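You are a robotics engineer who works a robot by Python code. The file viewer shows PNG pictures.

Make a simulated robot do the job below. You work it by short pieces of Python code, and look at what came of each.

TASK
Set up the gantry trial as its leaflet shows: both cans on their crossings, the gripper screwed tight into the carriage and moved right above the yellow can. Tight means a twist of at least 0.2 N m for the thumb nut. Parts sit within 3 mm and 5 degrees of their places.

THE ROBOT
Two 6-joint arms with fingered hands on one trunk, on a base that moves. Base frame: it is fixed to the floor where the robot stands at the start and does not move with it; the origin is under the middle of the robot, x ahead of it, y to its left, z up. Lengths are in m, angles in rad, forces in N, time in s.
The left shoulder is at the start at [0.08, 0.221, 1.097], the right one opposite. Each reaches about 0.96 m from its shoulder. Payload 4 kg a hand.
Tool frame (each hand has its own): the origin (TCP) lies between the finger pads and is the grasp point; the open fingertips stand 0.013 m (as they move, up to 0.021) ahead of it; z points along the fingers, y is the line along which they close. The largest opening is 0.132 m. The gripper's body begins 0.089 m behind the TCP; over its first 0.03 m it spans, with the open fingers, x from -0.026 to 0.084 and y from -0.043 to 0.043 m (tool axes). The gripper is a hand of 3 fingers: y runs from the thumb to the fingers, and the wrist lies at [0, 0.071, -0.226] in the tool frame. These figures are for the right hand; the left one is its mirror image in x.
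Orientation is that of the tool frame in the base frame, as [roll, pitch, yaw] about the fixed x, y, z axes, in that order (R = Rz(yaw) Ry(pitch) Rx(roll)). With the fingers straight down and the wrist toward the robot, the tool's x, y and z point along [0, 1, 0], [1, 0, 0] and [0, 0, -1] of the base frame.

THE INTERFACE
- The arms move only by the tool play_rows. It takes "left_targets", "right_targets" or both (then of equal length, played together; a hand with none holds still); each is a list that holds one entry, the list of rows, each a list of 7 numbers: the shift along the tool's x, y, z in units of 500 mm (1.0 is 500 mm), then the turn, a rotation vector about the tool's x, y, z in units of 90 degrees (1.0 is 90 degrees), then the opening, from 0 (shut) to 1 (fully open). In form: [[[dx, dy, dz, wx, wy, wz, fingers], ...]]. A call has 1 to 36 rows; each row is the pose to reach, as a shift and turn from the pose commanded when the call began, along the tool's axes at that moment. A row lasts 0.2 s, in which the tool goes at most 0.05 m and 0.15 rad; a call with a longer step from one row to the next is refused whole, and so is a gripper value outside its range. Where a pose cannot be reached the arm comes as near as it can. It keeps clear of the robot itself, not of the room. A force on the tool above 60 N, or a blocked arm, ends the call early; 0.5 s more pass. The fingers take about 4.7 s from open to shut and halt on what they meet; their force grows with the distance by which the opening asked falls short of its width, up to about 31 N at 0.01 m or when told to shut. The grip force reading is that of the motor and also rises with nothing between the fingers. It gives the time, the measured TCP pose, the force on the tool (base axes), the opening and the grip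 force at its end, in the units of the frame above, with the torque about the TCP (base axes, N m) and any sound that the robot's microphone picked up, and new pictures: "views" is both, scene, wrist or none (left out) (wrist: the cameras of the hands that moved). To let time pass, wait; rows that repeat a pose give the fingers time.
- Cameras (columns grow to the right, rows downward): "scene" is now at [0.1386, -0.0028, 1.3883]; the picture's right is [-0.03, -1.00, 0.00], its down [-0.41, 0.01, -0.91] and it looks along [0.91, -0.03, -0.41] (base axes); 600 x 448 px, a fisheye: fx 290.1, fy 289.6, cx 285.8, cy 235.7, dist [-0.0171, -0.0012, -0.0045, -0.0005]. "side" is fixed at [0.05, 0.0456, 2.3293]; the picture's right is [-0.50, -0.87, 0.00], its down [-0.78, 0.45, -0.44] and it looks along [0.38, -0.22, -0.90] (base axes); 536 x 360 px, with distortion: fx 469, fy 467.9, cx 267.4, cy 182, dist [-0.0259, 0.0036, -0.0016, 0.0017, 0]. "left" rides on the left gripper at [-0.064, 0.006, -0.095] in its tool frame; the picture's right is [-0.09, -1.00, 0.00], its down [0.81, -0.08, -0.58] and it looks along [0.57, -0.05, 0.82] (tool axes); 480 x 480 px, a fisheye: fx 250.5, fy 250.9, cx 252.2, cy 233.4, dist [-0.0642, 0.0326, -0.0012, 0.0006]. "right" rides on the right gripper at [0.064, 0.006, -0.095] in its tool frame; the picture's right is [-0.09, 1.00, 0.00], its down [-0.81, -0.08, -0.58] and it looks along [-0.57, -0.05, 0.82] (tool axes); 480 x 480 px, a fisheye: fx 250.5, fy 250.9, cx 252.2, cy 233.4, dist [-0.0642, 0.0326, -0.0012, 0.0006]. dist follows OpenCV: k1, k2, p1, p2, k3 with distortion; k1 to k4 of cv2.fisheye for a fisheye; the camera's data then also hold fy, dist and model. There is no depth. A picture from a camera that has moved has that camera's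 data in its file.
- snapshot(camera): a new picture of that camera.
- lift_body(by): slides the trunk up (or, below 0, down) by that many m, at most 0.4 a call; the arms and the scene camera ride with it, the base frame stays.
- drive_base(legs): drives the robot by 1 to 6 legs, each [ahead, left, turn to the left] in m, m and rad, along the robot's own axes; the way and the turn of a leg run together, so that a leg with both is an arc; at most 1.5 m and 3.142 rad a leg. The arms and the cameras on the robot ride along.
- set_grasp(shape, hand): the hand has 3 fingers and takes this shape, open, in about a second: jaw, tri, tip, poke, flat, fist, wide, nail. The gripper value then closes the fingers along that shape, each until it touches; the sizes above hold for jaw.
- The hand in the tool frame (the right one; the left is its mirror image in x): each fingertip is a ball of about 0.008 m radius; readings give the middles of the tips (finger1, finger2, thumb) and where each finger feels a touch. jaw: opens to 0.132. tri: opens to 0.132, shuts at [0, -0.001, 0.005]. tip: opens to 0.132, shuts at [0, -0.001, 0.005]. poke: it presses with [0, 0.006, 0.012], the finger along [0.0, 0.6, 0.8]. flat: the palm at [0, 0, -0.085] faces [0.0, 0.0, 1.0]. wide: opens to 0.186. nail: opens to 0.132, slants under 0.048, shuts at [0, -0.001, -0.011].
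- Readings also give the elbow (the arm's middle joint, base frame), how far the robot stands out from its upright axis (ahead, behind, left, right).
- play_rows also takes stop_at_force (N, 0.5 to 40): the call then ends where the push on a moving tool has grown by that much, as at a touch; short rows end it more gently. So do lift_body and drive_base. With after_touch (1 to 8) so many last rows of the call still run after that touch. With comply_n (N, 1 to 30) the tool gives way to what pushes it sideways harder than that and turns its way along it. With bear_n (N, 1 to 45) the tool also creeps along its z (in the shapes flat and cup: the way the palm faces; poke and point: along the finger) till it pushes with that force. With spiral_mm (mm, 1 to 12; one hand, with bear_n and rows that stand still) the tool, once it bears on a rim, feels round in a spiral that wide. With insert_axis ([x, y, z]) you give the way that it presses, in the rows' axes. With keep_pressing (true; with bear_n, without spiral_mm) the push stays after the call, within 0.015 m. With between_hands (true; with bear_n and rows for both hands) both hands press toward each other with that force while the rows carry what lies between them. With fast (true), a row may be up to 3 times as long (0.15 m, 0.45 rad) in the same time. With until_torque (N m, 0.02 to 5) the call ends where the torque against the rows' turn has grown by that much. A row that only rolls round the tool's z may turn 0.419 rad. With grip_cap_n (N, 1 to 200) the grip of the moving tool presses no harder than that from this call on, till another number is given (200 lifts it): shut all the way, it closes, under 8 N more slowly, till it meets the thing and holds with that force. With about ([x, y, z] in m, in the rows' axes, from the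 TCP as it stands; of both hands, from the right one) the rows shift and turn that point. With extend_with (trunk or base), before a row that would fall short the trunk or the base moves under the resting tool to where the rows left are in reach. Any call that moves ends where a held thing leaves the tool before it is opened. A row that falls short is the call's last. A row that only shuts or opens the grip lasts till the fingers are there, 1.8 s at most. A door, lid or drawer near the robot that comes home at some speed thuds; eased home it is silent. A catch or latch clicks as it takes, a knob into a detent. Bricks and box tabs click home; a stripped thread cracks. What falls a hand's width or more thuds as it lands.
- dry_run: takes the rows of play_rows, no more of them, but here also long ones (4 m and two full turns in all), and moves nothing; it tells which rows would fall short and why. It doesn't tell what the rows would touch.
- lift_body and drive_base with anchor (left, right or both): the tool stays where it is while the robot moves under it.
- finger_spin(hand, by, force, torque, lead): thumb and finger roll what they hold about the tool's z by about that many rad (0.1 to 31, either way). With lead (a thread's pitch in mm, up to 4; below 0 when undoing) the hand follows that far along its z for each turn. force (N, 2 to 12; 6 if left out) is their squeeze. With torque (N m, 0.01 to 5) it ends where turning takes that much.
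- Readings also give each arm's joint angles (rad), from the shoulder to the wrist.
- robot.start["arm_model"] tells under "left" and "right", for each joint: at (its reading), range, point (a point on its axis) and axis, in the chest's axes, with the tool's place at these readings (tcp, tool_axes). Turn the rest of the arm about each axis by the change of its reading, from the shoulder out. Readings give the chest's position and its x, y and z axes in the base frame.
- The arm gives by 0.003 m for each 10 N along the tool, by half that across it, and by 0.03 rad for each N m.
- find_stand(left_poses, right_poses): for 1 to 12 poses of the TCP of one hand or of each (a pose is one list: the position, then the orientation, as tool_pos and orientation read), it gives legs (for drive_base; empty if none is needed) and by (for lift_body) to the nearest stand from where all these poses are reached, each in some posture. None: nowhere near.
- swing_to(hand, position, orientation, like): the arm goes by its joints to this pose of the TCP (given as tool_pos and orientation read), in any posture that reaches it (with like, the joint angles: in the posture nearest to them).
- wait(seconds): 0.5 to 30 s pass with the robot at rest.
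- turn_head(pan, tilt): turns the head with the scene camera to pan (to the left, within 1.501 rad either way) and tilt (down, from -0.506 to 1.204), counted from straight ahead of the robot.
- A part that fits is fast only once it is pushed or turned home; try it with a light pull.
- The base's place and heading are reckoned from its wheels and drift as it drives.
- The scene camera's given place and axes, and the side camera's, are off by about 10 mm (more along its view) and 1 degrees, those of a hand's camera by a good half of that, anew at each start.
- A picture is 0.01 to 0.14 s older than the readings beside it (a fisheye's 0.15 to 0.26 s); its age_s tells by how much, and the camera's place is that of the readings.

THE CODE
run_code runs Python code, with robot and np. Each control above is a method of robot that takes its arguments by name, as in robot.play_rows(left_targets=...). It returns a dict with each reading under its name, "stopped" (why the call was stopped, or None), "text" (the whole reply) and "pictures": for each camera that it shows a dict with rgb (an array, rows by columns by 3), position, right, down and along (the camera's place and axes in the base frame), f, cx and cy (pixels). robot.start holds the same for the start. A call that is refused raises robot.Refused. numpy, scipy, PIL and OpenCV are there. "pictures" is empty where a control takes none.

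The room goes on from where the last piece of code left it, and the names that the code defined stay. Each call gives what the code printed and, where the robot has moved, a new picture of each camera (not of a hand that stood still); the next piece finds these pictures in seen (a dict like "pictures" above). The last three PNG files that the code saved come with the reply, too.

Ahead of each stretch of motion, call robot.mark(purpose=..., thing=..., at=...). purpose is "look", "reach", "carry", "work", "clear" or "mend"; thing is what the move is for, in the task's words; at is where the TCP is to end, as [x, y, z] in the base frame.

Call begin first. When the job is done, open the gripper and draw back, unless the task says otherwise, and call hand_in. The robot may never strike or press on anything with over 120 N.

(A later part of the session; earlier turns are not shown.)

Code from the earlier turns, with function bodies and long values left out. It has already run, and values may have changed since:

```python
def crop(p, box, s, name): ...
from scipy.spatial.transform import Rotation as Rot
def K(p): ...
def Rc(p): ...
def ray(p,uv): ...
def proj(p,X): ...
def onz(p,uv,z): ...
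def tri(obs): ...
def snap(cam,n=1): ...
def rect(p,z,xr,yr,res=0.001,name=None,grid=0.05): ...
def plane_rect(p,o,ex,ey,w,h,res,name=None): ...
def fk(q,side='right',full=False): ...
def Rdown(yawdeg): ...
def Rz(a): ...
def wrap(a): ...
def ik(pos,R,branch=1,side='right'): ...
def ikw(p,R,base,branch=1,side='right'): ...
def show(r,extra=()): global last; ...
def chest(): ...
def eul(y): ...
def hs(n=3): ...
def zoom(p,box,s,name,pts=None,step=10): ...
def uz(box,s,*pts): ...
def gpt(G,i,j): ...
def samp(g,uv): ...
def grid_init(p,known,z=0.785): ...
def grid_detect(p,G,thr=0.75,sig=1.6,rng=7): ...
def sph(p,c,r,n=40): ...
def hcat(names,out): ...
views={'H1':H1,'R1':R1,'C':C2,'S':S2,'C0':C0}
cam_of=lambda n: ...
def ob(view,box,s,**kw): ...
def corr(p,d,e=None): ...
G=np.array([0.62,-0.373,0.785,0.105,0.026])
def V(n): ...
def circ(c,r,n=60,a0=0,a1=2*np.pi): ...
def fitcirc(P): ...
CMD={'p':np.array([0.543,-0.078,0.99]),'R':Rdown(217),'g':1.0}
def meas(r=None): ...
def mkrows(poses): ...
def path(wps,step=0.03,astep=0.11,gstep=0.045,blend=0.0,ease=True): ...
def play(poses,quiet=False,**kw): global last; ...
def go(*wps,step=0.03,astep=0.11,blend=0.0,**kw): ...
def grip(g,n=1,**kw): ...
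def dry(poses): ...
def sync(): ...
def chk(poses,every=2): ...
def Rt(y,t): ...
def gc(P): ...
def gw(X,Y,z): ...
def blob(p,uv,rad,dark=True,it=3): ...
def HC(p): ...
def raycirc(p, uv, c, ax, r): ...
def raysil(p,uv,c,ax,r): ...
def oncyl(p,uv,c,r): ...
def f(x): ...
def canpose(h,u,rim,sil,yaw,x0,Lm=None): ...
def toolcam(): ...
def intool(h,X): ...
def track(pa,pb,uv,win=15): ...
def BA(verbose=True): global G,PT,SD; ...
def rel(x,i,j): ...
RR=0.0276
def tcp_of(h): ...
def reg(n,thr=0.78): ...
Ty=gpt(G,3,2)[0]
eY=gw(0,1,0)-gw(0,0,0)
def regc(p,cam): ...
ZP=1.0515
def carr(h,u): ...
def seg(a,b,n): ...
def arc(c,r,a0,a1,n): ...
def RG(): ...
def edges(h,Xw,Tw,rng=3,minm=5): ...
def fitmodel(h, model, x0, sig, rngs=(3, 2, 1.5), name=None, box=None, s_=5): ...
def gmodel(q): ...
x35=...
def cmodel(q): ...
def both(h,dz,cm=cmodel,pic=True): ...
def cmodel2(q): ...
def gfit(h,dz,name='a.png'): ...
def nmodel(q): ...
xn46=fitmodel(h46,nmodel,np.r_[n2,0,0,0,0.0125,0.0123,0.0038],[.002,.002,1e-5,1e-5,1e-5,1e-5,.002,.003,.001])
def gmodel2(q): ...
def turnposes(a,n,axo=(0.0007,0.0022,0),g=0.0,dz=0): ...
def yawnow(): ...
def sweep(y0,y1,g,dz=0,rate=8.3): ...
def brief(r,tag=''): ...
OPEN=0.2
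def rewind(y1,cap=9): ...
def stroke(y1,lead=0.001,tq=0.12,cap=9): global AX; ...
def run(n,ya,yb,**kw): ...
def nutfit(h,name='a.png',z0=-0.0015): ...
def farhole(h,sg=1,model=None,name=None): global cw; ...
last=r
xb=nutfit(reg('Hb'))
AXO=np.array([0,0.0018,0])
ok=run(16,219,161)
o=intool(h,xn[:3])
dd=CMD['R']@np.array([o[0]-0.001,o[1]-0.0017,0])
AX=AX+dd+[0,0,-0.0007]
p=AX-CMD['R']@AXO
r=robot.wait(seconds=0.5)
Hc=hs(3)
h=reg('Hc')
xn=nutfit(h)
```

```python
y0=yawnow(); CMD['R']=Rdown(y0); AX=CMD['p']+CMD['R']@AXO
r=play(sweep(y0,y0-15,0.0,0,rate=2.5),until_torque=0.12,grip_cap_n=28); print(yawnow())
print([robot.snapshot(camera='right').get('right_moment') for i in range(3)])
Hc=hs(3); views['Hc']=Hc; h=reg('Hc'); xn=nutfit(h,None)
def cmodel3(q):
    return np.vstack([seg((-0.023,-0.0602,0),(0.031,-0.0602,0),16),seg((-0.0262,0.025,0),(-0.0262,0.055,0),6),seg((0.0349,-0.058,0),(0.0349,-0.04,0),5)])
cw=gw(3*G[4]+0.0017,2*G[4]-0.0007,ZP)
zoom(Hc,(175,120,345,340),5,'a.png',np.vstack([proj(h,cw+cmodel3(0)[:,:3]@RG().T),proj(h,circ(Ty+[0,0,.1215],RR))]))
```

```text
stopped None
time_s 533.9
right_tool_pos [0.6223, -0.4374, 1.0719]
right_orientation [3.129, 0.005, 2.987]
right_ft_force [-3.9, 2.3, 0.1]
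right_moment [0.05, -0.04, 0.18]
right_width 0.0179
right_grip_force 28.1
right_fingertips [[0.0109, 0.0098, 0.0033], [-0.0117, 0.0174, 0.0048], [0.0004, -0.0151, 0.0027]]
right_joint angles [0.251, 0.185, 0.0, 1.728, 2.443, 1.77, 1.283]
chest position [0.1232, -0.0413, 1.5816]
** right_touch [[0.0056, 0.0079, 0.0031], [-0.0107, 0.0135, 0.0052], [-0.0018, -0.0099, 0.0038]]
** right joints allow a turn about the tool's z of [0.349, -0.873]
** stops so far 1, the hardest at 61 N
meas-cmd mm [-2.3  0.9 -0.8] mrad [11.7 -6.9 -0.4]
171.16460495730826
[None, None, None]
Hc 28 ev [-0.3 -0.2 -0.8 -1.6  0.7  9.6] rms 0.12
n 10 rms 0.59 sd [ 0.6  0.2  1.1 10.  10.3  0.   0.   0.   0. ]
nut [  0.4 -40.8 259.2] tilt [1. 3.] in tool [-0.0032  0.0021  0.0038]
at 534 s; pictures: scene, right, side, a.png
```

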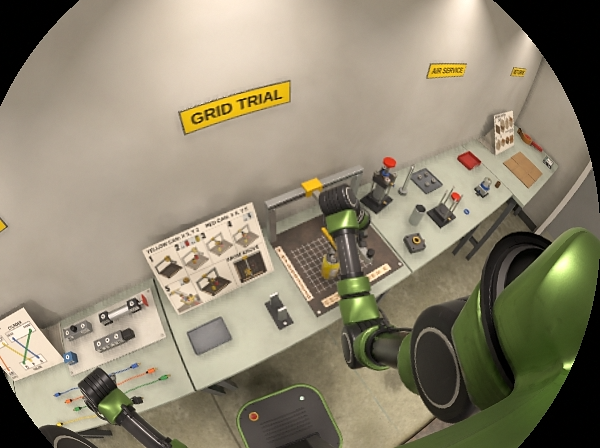

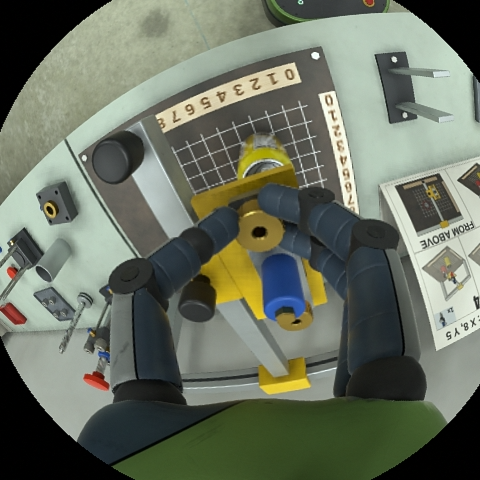

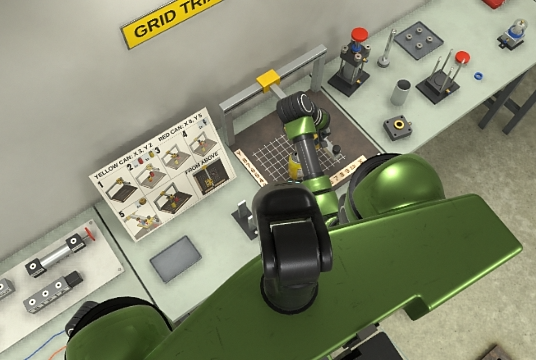

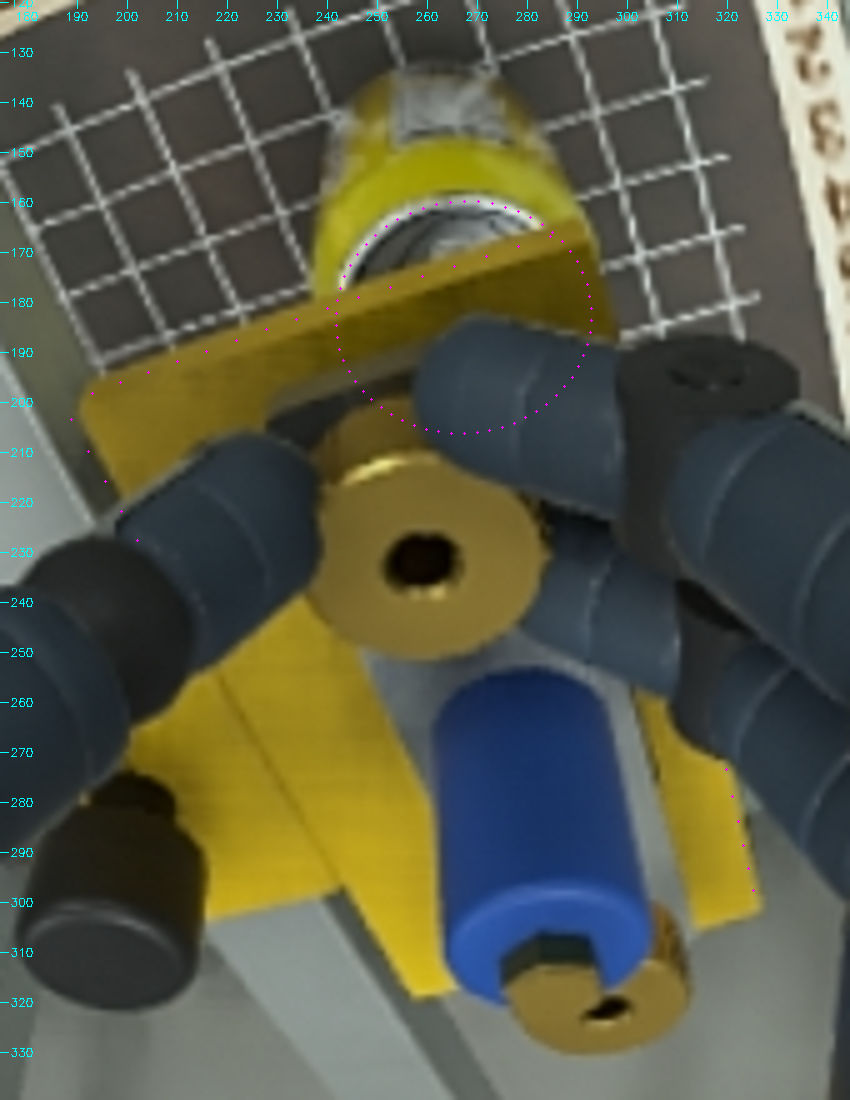

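```python
r=play([(CMD['p'],CMD['R'],0.22)]+sweep(yawnow(),207,0.22),quiet=True); brief(r)
Hc=hs(3); views['Hc']=Hc; h=reg('Hc'); xn=nutfit(h,'b.png'); o=intool(h,xn[:3])
dd=CMD['R']@np.array([o[0]-0.0022,o[1]-0.0017,0]); print(dd)
if np.linalg.norm(dd)<0.0035:
    AX=AX+dd
    p=AX-CMD['R']@AXO
    r=play([(p,CMD['R'],OPEN)]+[(p,CMD['R'],0)]*3,grip_cap_n=31)
    r=play(sweep(207,177,0.0,0,rate=2.5),until_torque=0.38,grip_cap_n=31); print(yawnow())
    r=robot.wait(seconds=0.5); brief(r)
    Hc=hs(3); views['Hc']=Hc; h=reg('Hc'); xn=nutfit(h)
```

```text
t 537.5 z 1.0720 F [0.0, 0.0, 0.3] Mz 0.01 w 0.0281 gf 0.0 touchz []  
Hc 19 ev [-0.2  0.3 -0.4  1.9  0.7 -3.9] rms 0.11
n 35 rms 0.49 sd [ 0.3  0.1  0.5  9.6 16.   0.   0.   0.   0. ]
nut [  3.2 -47.6 274.1] tilt [ -2. -14.] in tool [ 0.0051  0.0021 -0.0106]
[-0.0028 -0.001   0.    ]
stopped None
time_s 540.0
right_tool_pos [0.6208, -0.4408, 1.0707]
right_orientation [3.14, 0.012, -2.681]
right_ft_force [0.4, -4.4, 0.7]
right_moment [0.09, 0.01, 0.02]
right_width 0.0135
right_grip_force 31.0
right_fingertips [[0.0123, -0.0039, -0.001], [-0.0116, 0.0178, 0.005], [-0.0004, -0.0141, 0.0022]]
right_joint angles [0.297, 0.082, 0.0, 1.854, 2.658, 1.426, 0.761]
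chest position [0.1235, -0.042, 1.582]
** left_mean force [0.12, -0.27, -0.1]
** right_mean force [0.05, -3.22, 0.0]
** right_touch [[0.0059, 0.003, -0.0026], [-0.01, 0.0144, 0.0043], [-0.0014, -0.0089, 0.002]]
** right joints allow a turn about the tool's z of [1.047, -0.349]
** stops so far 1, the hardest at 61 N
meas-cmd mm [-2.2 -1.7 -2. ] mrad [  6.8 -10.  -10.6]
stopped None
time_s 544.0
right_tool_pos [0.619, -0.4381, 1.0707]
right_orientation [3.136, 0.005, 3.087]
right_ft_force [-5.3, 3.5, 0.3]
right_moment [0.07, 0.02, 0.07]
right_width 0.011
right_grip_force 31.1
right_fingertips [[0.0126, -0.0059, -0.0011], [-0.0115, 0.016, 0.0042], [-0.0001, -0.0085, 0.0008]]
right_joint angles [0.255, 0.161, 0.0, 1.756, 2.459, 1.709, 1.204]
chest position [0.1241, -0.0396, 1.5817]
** right_touch [None, [-0.0121, 0.0109, 0.0037], [-0.0014, -0.0061, 0.0009]]
** right joints allow a turn about the tool's z of [0.524, -0.873]
** stops so far 1, the hardest at 61 N
meas-cmd mm [-3.   1.2 -2. ] mrad [ 5.3 -5.3 -2.2]
177.0
 t 544.5 z 1.0707 F [-3.8, 3.2, -0.8] Mz 0.05 w 0.011 gf 30.9 touchz [None, 0.0045, 0.0002]  
Hc 33 ev [ 0.3  0.  -0.5 -0.2  0.8 -0.3] rms 0.10
n 18 rms 0.71 sd [ 0.5  0.1  0.7 10.2  9.9  0.   0.   0.   0. ]
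nut [ -1.6 -50.4 266.8] tilt [-3. -1.] in tool [ 0.0035  0.0033 -0.0051]
at 545 s; pictures: scene, right, side, b.png, a.png
```

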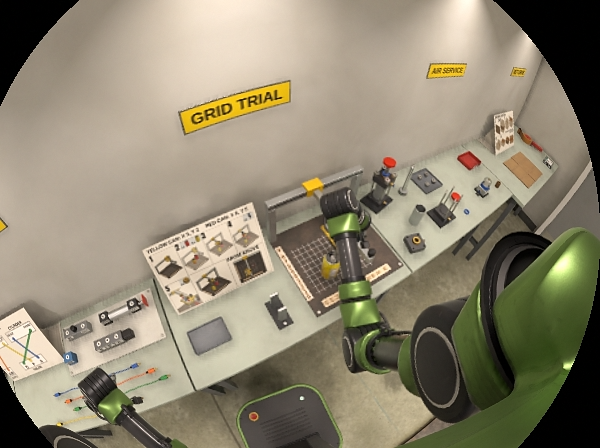

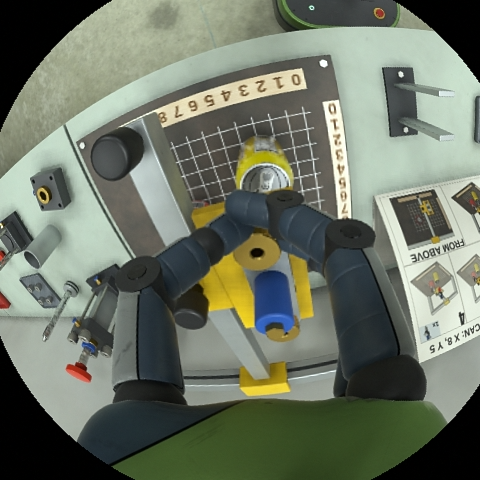

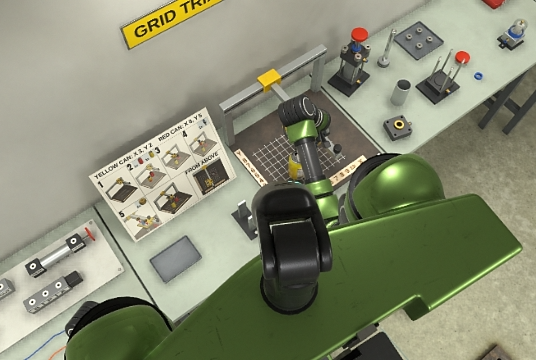

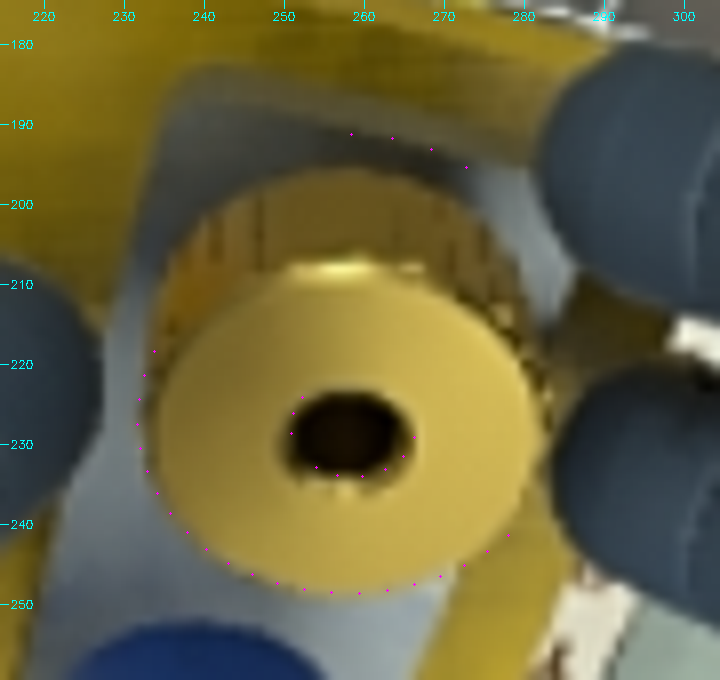

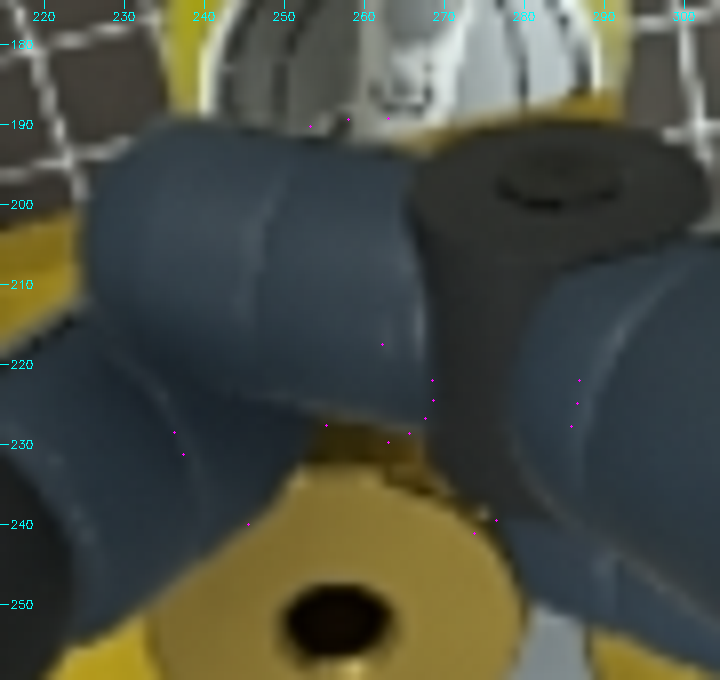

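```python
import inspect
print(CMD, cw, AX, AXO)
print(last['text'])
H=hs(3)
from PIL import Image
Image.fromarray(np.clip(H['rgb'],0,255).astype(np.uint8)).resize((960,960),Image.BICUBIC).save('h.png')
```

```text
{'p': array([ 0.622 , -0.4393,  1.0727]), 'R': array([[-0.9986,  0.0523,  0.    ],
       [ 0.0523,  0.9986,  0.    ],
       [ 0.    ,  0.    , -1.    ]]), 'g': 0.0} [ 0.6658 -0.4323  1.0515] [ 0.6221 -0.4375  1.0727] [0.     0.0018 0.    ]
time_s: 544.0
left_tool_pos: [0.4049, 0.3876, 1.0375]
left_orientation: [2.778, -0.353, 1.636]
left_ft_force: [0.2, -0.8, 0.5]
left_moment: [0.0, -0.06, 0.0]
left_width: 0.1318
left_grip_force: 0.2
left_shape: jaw
left_fingertips: [[-0.012, 0.0741, 0.0045], [0.012, 0.0736, 0.0056], [-0.0009, -0.0747, 0.0042]]
left_joint angles: [0.578, -0.403, 0.0, 2.194, -0.487, -1.894, -0.585]
left_elbow: [0.1072, 0.1228, 1.2233]
right_tool_pos: [0.619, -0.4381, 1.0707]
right_orientation: [3.136, 0.005, 3.087]
right_ft_force: [-5.3, 3.5, 0.3]
right_moment: [0.07, 0.02, 0.07]
right_width: 0.011
right_grip_force: 31.1
right_shape: tip
right_fingertips: [[0.0126, -0.0059, -0.0011], [-0.0115, 0.016, 0.0042], [-0.0001, -0.0085, 0.0008]]
right_touch: [-, [-0.0121, 0.0109, 0.0037], [-0.0014, -0.0061, 0.0009]]
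right_joint angles: [0.255, 0.161, 0.0, 1.756, 2.459, 1.709, 1.204]
right_elbow: [0.2977, -0.2847, 1.2193]
right joints allow a turn about the tool's z of: [0.524, -0.873]
trunk travel left (down, up): [-0.834, 0.006]
robot x, y, heading: [0.1224, -0.0397, 0.003]
stands out: [0.552, 0.29, 0.447, 0.458]
chest position: [0.1241, -0.0396, 1.5817]
chest axes: [[1.0, 0.0006, -0.0011], [-0.0006, 1.0, -0.0001], [0.0011, 0.0001, 1.0]]
head pan, tilt: [-0.398, 0.948]
stops so far: 1, the hardest at 61 N
at 545 s; pictures: h.png
```

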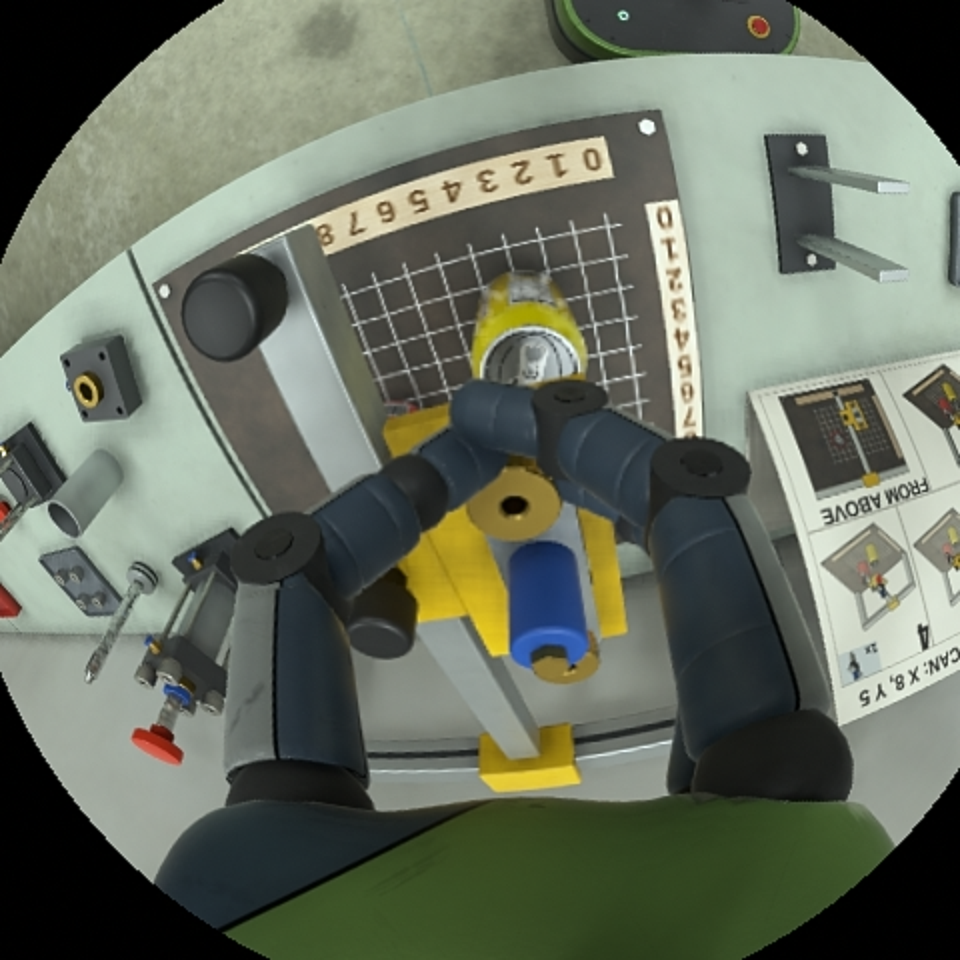

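```python
robot.mark(purpose="mend",thing="near thumb nut",at=[0.619,-0.438,1.072])
r=grip(0.29,2)
H=hs(3); views['n60']=H; h=reg('n60')
print(tcp_of(h)[0], meas()[0])
zoom(H,(200,190,330,350),6,'a.png')
Image.fromarray(H['rgb']).resize((960,960),Image.BICUBIC).save('h.png')
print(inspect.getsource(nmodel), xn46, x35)
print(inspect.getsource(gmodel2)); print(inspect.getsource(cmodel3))
```

```text
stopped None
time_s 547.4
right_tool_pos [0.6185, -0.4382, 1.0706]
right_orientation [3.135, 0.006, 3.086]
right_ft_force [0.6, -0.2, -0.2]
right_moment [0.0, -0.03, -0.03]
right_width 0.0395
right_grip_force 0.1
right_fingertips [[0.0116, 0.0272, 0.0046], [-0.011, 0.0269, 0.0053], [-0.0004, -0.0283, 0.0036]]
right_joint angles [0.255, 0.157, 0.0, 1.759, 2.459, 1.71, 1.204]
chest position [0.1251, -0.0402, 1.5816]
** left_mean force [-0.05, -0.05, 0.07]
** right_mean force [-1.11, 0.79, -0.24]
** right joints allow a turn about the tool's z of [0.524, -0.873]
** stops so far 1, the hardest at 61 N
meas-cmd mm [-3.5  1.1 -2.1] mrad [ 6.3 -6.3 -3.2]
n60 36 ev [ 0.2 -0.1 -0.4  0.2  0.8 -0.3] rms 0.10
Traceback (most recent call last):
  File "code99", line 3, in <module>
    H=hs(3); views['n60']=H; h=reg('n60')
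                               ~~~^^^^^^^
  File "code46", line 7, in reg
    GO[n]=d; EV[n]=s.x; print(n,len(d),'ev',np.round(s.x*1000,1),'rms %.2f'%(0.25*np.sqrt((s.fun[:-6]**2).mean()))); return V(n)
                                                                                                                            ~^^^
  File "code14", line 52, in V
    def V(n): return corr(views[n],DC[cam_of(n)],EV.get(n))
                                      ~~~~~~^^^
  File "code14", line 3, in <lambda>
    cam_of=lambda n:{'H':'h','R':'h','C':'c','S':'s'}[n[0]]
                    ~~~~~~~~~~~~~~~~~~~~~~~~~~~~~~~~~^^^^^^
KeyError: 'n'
at 547 s; pictures: scene, right, side
```

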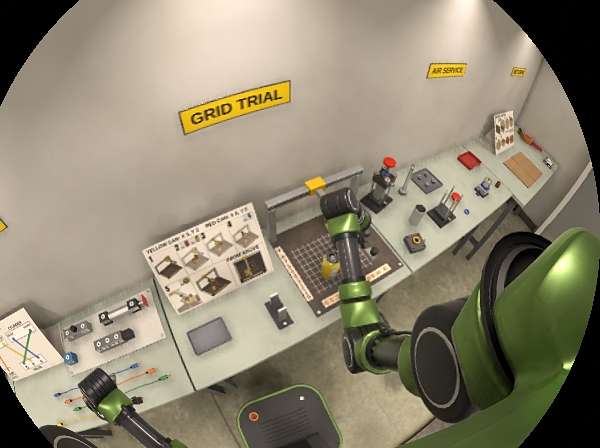

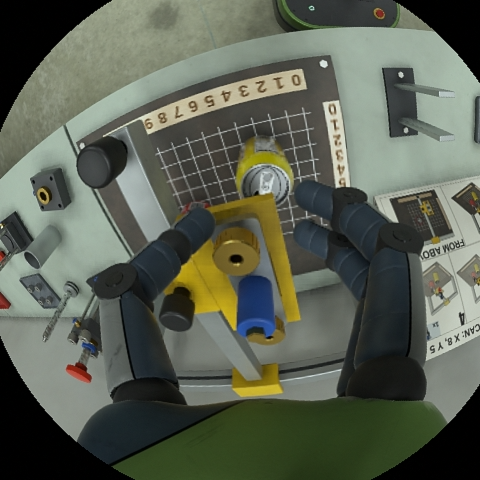

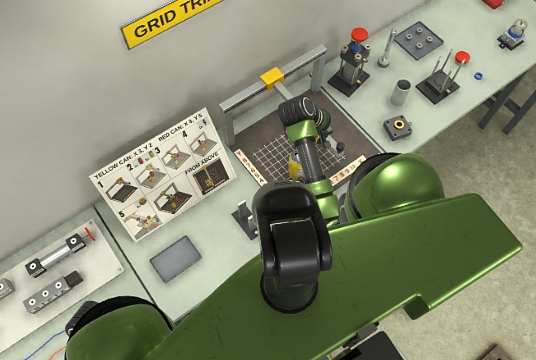

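```python
views['H60']=H; h=reg('H60')
print(tcp_of(h)[0], meas()[0]); print(last['right_touch'])
zoom(H,(160,180,340,350),5,'a.png')
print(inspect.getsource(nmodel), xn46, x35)
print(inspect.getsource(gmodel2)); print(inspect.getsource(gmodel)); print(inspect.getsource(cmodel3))
```

```text
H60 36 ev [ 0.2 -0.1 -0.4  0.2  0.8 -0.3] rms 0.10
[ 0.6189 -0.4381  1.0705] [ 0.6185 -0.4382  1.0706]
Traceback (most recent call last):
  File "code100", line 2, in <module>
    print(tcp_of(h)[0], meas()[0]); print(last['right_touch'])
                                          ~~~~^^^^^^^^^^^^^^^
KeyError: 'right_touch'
at 547 s; pictures: none, as the robot has not moved
```

```python
zoom(H,(160,180,340,350),5,'a.png')
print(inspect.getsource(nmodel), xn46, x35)
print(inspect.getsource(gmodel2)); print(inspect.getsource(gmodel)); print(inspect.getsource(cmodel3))
```

```text
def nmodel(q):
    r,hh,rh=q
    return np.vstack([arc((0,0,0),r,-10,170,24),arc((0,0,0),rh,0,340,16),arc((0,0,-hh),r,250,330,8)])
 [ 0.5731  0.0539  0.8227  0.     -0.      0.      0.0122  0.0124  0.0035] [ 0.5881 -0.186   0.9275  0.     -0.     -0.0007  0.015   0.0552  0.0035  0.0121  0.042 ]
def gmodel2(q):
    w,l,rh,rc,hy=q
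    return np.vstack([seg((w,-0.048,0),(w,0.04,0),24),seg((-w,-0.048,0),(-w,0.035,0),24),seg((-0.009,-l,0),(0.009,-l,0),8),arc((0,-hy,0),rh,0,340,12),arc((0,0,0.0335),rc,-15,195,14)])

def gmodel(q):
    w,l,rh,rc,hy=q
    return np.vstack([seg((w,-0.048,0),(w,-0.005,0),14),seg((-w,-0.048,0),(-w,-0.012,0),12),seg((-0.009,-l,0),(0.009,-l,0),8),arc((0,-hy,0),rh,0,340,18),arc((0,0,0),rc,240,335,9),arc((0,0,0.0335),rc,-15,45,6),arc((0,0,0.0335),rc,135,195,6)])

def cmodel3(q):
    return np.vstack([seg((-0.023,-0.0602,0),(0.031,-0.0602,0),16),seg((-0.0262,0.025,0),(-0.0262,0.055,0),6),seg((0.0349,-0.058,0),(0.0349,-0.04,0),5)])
at 547 s; pictures: a.png
```

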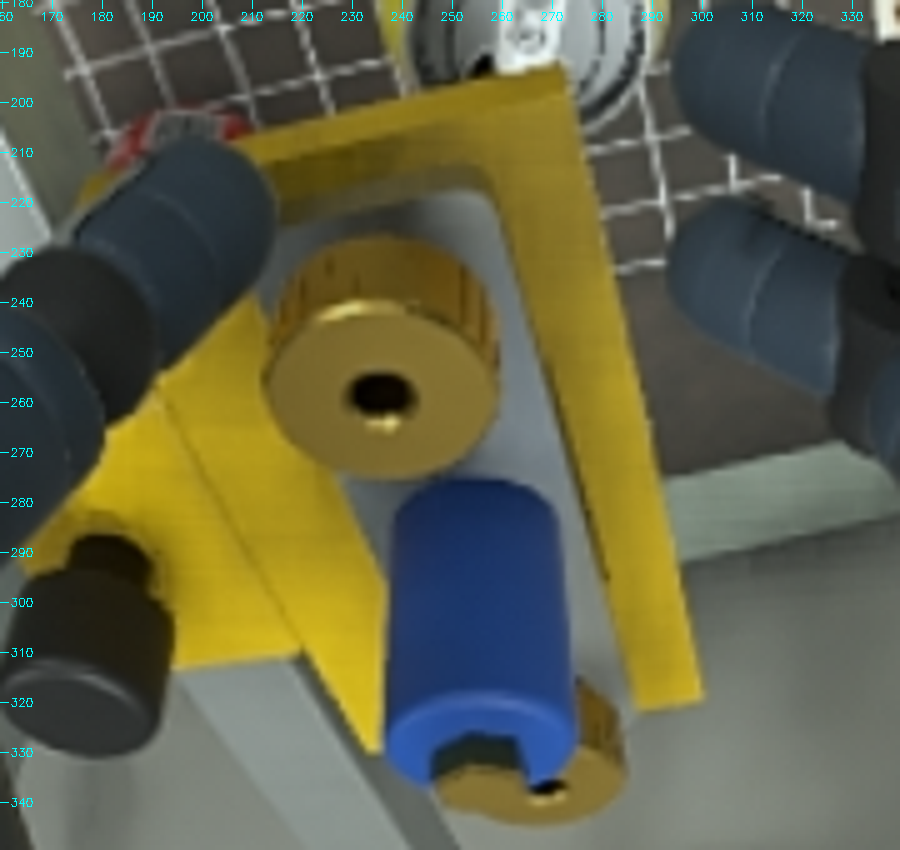

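```python
uv=uz((160,180,340,350),5,(382,400))
for z in (1.073,1.075,1.077):
    X=onz(h,uv,z)[0]; print(z,X,rel(X,3,2),intool(h,X))
X=onz(h,uv,1.075)[0]
def nmodel2(q):
    r,hh,rh=q
    return np.vstack([arc((0,0,0),r,0,180,24),arc((0,0,0),rh,0,340,16),arc((0,0,-hh),r,215,325,12)])
xn=fitmodel(h,nmodel2,np.r_[X,0,0,0,xn46[6:]],[.002,.002,.002,.01,.01,1e-5,1e-5,1e-5,1e-5],rngs=(3,2,1.5),name='a.png',box=(195,210,285,295),s_=8)
print(xn[:3],rel(xn[:3],3,2),intool(h,xn[:3]))
c0=xn[:3]+0.042*eY; c0[2]=1.058
xg=fitmodel(h,lambda q:np.vstack([seg((q[0],-0.03,0),(q[0],-0.005,0),10),seg((-q[0],-0.048,0),(-q[0],0.02,0),24),seg((-0.009,-q[1],0),(0.009,-q[1],0),8),arc((0,0,0),q[3],215,325,9),arc((0,0,0.0335),q[3],-15,35,6),arc((0,0,0.0335),q[3],145,195,6)]),np.r_[c0,x35[3:]],[.003,.003,.002,.004,.004,.03]+[1e-5]*5,rngs=(3,2,1.5),name='b.png',box=(190,190,320,350),s_=5)
print(xg[:3],rel(xg[:3],3,2),xg[3:6])
```

```text
1.073 [ 0.6381 -0.4511  1.073 ] [ 17.4 -30.3 264.1] [-0.0199 -0.0119 -0.0025]
1.075 [ 0.6364 -0.4507  1.075 ] [ 16.8 -32.  266.1] [-0.0182 -0.0116 -0.0045]
1.077 [ 0.6347 -0.4503  1.077 ] [ 16.2 -33.6 268.1] [-0.0164 -0.0113 -0.0065]
n 51 rms 0.44 sd [ 0.3  0.1  0.4  8.3 13.1  0.   0.   0.   0. ]
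[ 0.6351 -0.4504  1.076 ] [ 16.3 -33.2 267.1] [-0.0169 -0.0113 -0.0055]
n 57 rms 0.29 sd [0.3 0.1 0.3 3.7 3.  2.6 0.  0.  0.  0.  0. ]
[ 0.678  -0.4462  1.0581] [ 16.9   9.9 249.2] [-0.0002 -0.0006 -0.0041]
at 547 s; pictures: a.png, b.png
```

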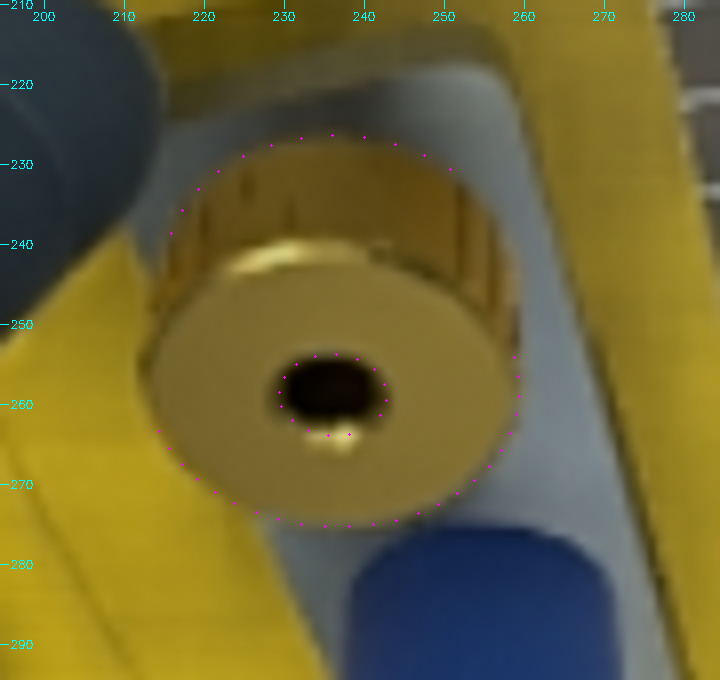

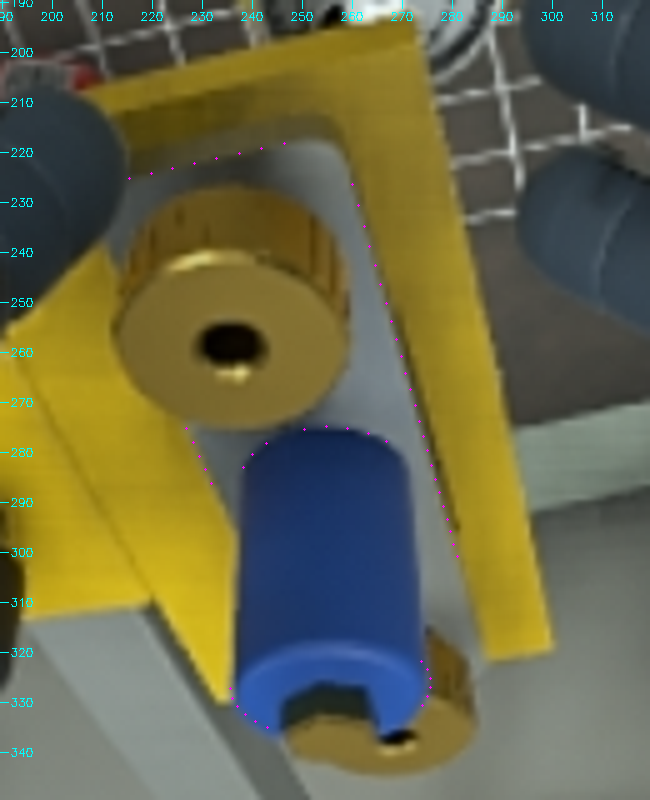

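```python
CMD['p']=(meas()[0]+tcp_of(h)[0])/2
print('cam rot vs cmd',np.round(Rot.from_matrix(tcp_of(h)[1]@CMD['R'].T).as_rotvec()*1000,1))
cw=xg[:3].copy(); cw[2]=ZP
AX=np.array([0.6358,-0.4506,1.0735]); AXO=np.array([0.0005,0.0016,0])
o0=CMD['R'].T@(AX-CMD['p']); print(o0)
y0=yawnow(); y1=208
poses=[]
for t in np.linspace(0,1,8)[1:]:
    s=t*t*(3-2*t); R=Rdown(y0+(y1-y0)*s); o=o0+(AXO-o0)*s
    poses.append((AX-R@o,R,0.29-0.05*max(0,(s-0.6)/0.4)))
print(chk(poses))
robot.mark(purpose="mend",thing="near thumb nut",at=list(map(float,poses[-1][0])))
r=play(poses)
H=hs(3); views['H61']=H; h=reg('H61')
print(tcp_of(h)[0], meas()[0], CMD['p'])
xn=fitmodel(h,nmodel2,np.r_[AX[:2],1.0757,0,0,0,xn46[6:]],[.002,.002,.0005,.005,.005,1e-5,1e-5,1e-5,1e-5],rngs=(3,2,1.5),name='a.png',box=(195,170,325,280),s_=6)
print(xn[:3],rel(xn[:3],3,2),intool(h,xn[:3]),proj(h,xn[None,:3]))
```

```text
cam rot vs cmd [ 6.8 -6.1 -4.5]
[-0.0177 -0.0115 -0.003 ]
[ 0.619 -0.439  1.071] [0.25 0.16 1.75 2.46 1.69 1.18] 0.000 m 0.32 j5 [ 0.3  -0.29  1.22]
[ 0.624 -0.446  1.072] [0.27 0.14 1.78 2.52 1.58 1.02] 0.000 m 0.34 j4 [ 0.29 -0.29  1.22]
[ 0.633 -0.451  1.073] [0.3  0.13 1.79 2.61 1.46 0.82] 0.000 m 0.25 j4 [ 0.29 -0.29  1.22]
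[ 0.637 -0.452  1.074] [0.31 0.13 1.8  2.67 1.41 0.72] 0.000 m 0.19 j4 [ 0.29 -0.29  1.22]
None
stopped None
time_s 549.2
right_tool_pos [0.6395, -0.4542, 1.0761]
right_orientation [3.141, 0.009, -2.665]
right_ft_force [0.8, -0.6, 1.2]
right_moment [0.03, 0.02, 0.0]
right_width 0.0317
right_grip_force 0.1
right_fingertips [[0.0122, 0.0234, 0.0051], [-0.0125, 0.0229, 0.0053], [-0.0004, -0.0239, 0.0037]]
right_joint angles [0.316, 0.136, 0.0, 1.799, 2.674, 1.412, 0.731]
chest position [0.1249, -0.0402, 1.5816]
** right joints allow a turn about the tool's z of [1.047, -0.175]
** stops so far 1, the hardest at 61 N
meas-cmd mm [ 2.5 -2.4  2.6] mrad [  4.7  -7.7 -12.1]
H61 22 ev [ -0.9   0.   -0.4   2.4   2.6 -14.4] rms 0.12
[ 0.638  -0.4535  1.0754] [ 0.6395 -0.4542  1.0761] [ 0.637  -0.4518  1.0735]
n 52 rms 0.57 sd [0.2 0.1 0.3 4.7 5.1 0.  0.  0.  0. ]
[ 0.635  -0.4523  1.0762] [ 18.2 -33.5 267.3] [ 0.0022  0.0025 -0.0009] [[259.5304 221.5691]]
at 549 s; pictures: scene, right, side, a.png
```

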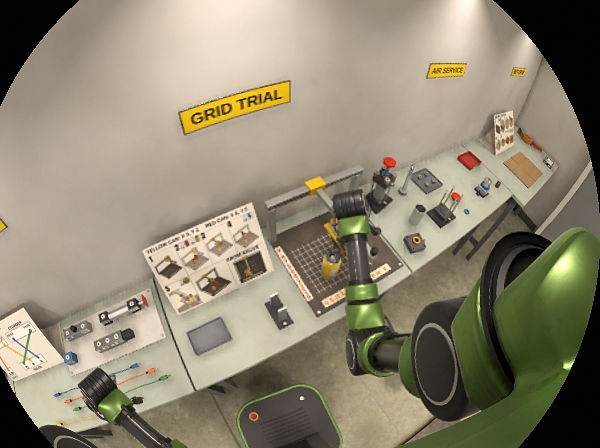

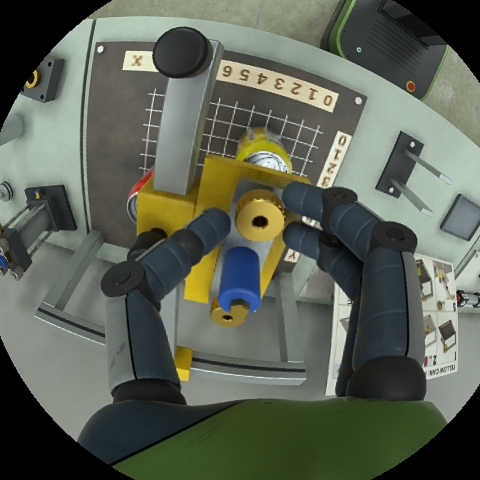

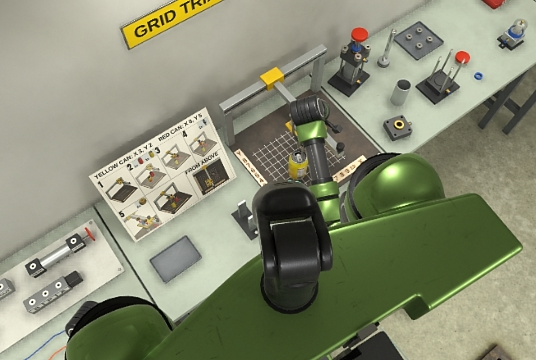

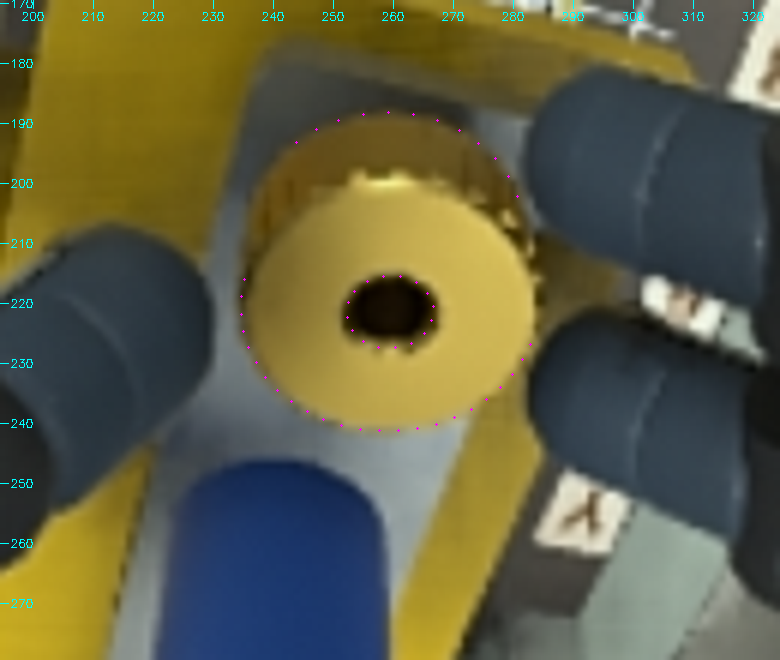

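```python
CMD['p']=CMD['p']+np.array([0.0012,-0.0013,0.0016])   # bookkeeping only
p1=CMD['p']+CMD['R']@np.array([0.0006,0.0007,0.0016])
robot.mark(purpose="mend",thing="near thumb nut",at=list(map(float,p1)))
r=play([(p1,CMD['R'],0.22),(p1,CMD['R'],0.0),(p1,CMD['R'],0.0),(p1,CMD['R'],0.0)],grip_cap_n=28)
print(r.get('right_touch'))
H=hs(3); views['H62']=H; h=reg('H62')
print(tcp_of(h)[0], meas()[0], CMD['p'])
zoom(H,(195,170,325,280),6,'a.png')
```

```text
stopped None
time_s 550.8
right_tool_pos [0.6398, -0.4538, 1.073]
right_orientation [3.139, 0.011, -2.665]
right_ft_force [2.5, 0.0, 1.0]
right_moment [0.08, 0.01, 0.01]
right_width 0.0178
right_grip_force 27.8
right_fingertips [[0.0121, 0.0163, 0.0038], [-0.0121, 0.0149, 0.0052], [0.0005, -0.0154, 0.0033]]
right_joint angles [0.318, 0.134, 0.0, 1.796, 2.676, 1.407, 0.735]
chest position [0.1249, -0.0401, 1.5815]
** left_mean force [-0.09, 0.05, 0.16]
** right_mean force [1.67, -1.07, -0.1]
** right_touch [[0.008, 0.0118, 0.0033], [-0.0073, 0.0118, 0.004], [0.0008, -0.0085, 0.0026]]
** right joints allow a turn about the tool's z of [1.047, -0.175]
** stops so far 1, the hardest at 61 N
meas-cmd mm [ 2.5 -1.1 -0.5] mrad [  7.4  -8.5 -12.1]
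[[0.008, 0.0118, 0.0033], [-0.0073, 0.0118, 0.004], [0.0008, -0.0085, 0.0026]]
H62 23 ev [ 0.1 -0.7 -1.   0.2  0.5 -1.3] rms 0.11
[ 0.6394 -0.4533  1.0724] [ 0.6398 -0.4538  1.073 ] [ 0.6373 -0.4527  1.0735]
at 551 s; pictures: scene, right, side, a.png
```

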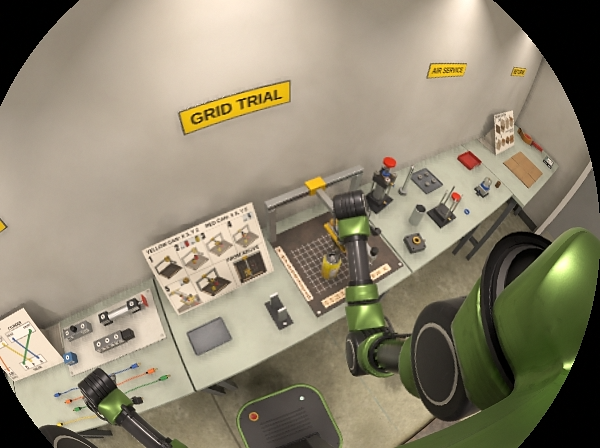

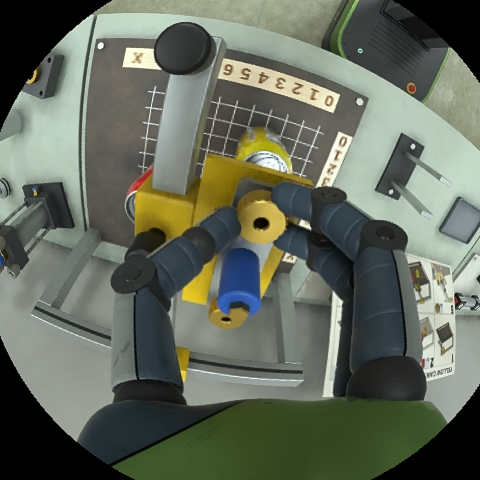

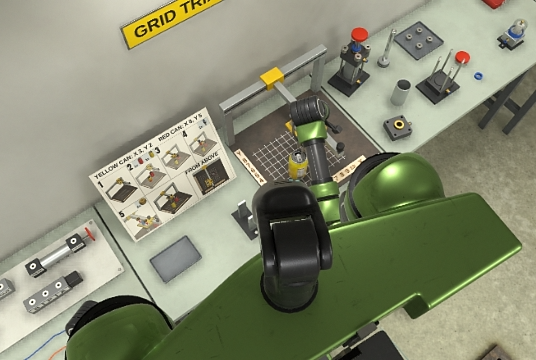

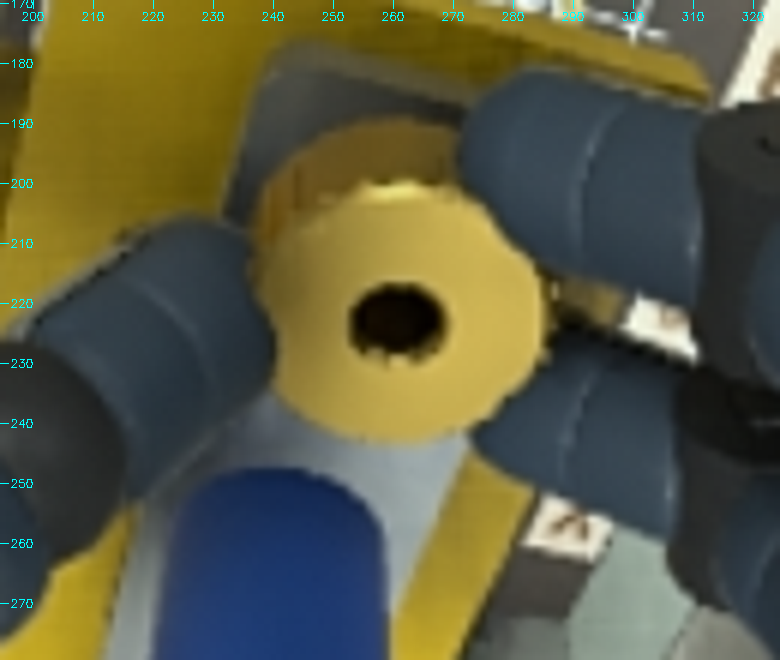

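```python
AXO=np.array([0.0008,0.0028,0]); AX=CMD['p']+CMD['R']@AXO
robot.mark(purpose="work",thing="near thumb nut",at=list(map(float,CMD['p'])))
ps=sweep(208,190,0.0,rate=2.25)
r=play(ps+[ps[-1]]*2,until_torque=0.29)
print(r.get('right_touch')); print([l for l in r['text'].split('\n') if 'sound' in l or 'stop' in l or 'torque' in l])
H=hs(3); views['H63']=H; h=reg('H63')
print(tcp_of(h)[0], meas()[0], CMD['p'],yawnow())
zoom(H,(195,170,325,280),6,'a.png')
```

```text
stopped None
time_s 554.1
right_tool_pos [0.6358, -0.4534, 1.0728]
right_orientation [3.138, 0.008, -2.968]
right_ft_force [-3.9, 0.1, -0.2]
right_moment [0.05, 0.03, 0.19]
right_width 0.0175
right_grip_force 28.5
right_fingertips [[0.0124, 0.0138, 0.0046], [-0.0112, 0.0165, 0.005], [0.0005, -0.0154, 0.0033]]
right_joint angles [0.291, 0.176, 0.0, 1.742, 2.536, 1.559, 1.007]
chest position [0.1236, -0.0396, 1.5819]
** left_mean force [0.11, -0.02, -0.01]
** right_mean force [-2.6, 0.47, 0.03]
** right_touch [[0.0078, 0.0109, 0.0037], [-0.0084, 0.0128, 0.0046], [-0.0008, -0.0092, 0.0028]]
** right joints allow a turn about the tool's z of [0.698, -0.524]
** stops so far 1, the hardest at 61 N
meas-cmd mm [-0.8 -0.1 -0.7] mrad [ 4.9 -7.3 -0.9]
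[[0.0078, 0.0109, 0.0037], [-0.0084, 0.0128, 0.0046], [-0.0008, -0.0092, 0.0028]]
['stops so far: 1, the hardest at 61 N']
H63 23 ev [ 0.8  0.2 -0.7 -0.2 -1.3  1.6] rms 0.16
[ 0.6369 -0.4543  1.0726] [ 0.6358 -0.4534  1.0728] [ 0.6366 -0.4533  1.0735] 190.0
at 554 s; pictures: scene, right, side, a.png
```

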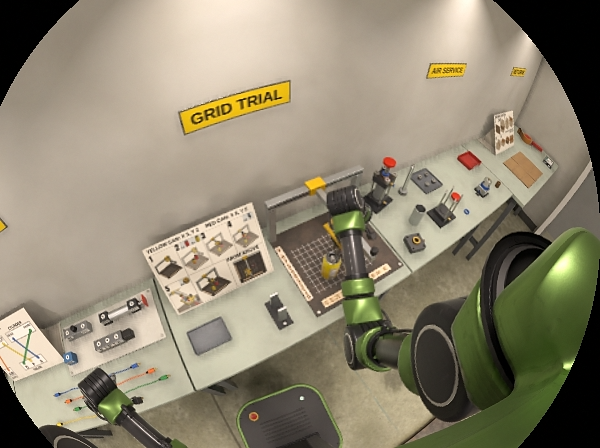

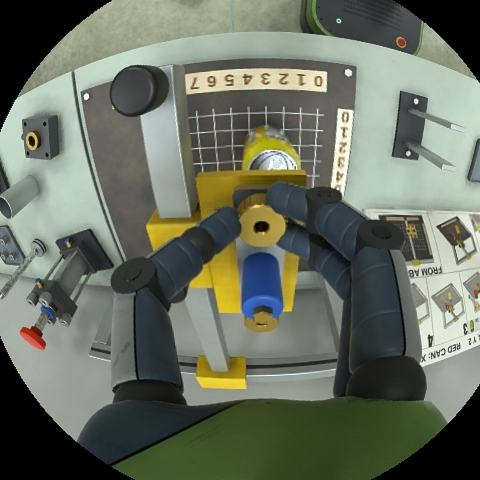

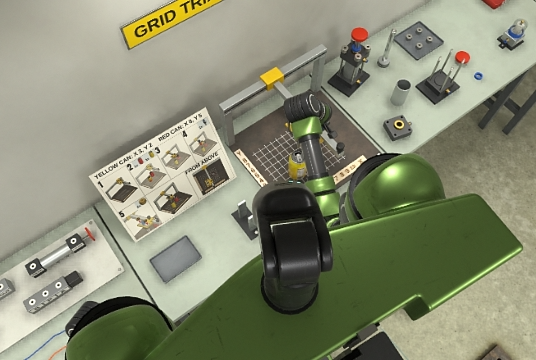

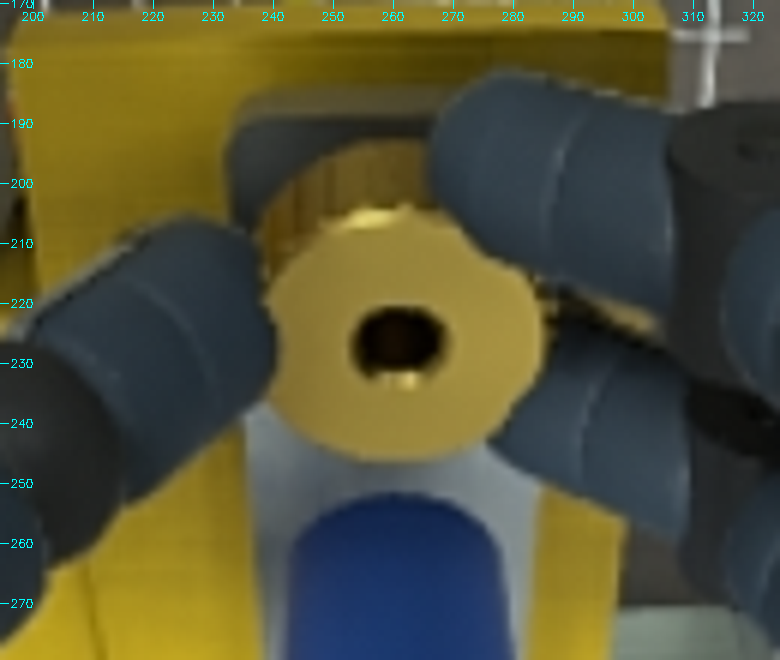

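```python
s=robot.snapshot(camera='right'); print([k for k in s.keys()]); print(s['text'][:600])
def unwrap(h,c,r=0.0123,z0=-0.011,z1=-0.001,a0=200,a1=340):
    from scipy.ndimage import map_coordinates
    A=np.radians(np.arange(a0,a1,0.25)); Z=np.linspace(z1,z0,60)
    P=np.array([[c+RG()@np.array([r*np.cos(a),r*np.sin(a),0])+[0,0,z] for a in A] for z in Z]).reshape(-1,3)
    uv=proj(h,P); im=np.stack([map_coordinates(h['rgb'][...,k].astype(float),[uv[:,1],uv[:,0]],order=3) for k in range(3)],-1)
    return np.clip(im.reshape(len(Z),len(A),3)*1.6,0,255).astype(np.uint8)
ims=[]
for n,uv in (('H60',(236,259)),('H61',(259.5,221.5)),('H62',(260.8,223.3)),('H63',(261,227))):
    hh=V(n); c=onz(hh,[uv],1.076)[0]; print(n,rel(c,3,2),intool(hh,c)); ims.append(unwrap(hh,c)); ims.append(np.zeros((4,560,3),np.uint8))
Image.fromarray(np.vstack(ims)).resize((1120,512)).save('a.png')
```

```text
['stopped', 'text', 'taken', 'pictures']
taken
H60 [ 16.4 -33.2 267.1] [-0.0169 -0.0114 -0.0055]
H61 [ 18.2 -33.4 267.1] [ 0.0021  0.0025 -0.0007]
H62 [ 17.9 -33.1 267.1] [ 0.0029  0.0031 -0.0036]
H63 [ 17.5 -32.6 267.1] [ 0.0006  0.003  -0.0034]
at 554 s; pictures: a.png
```

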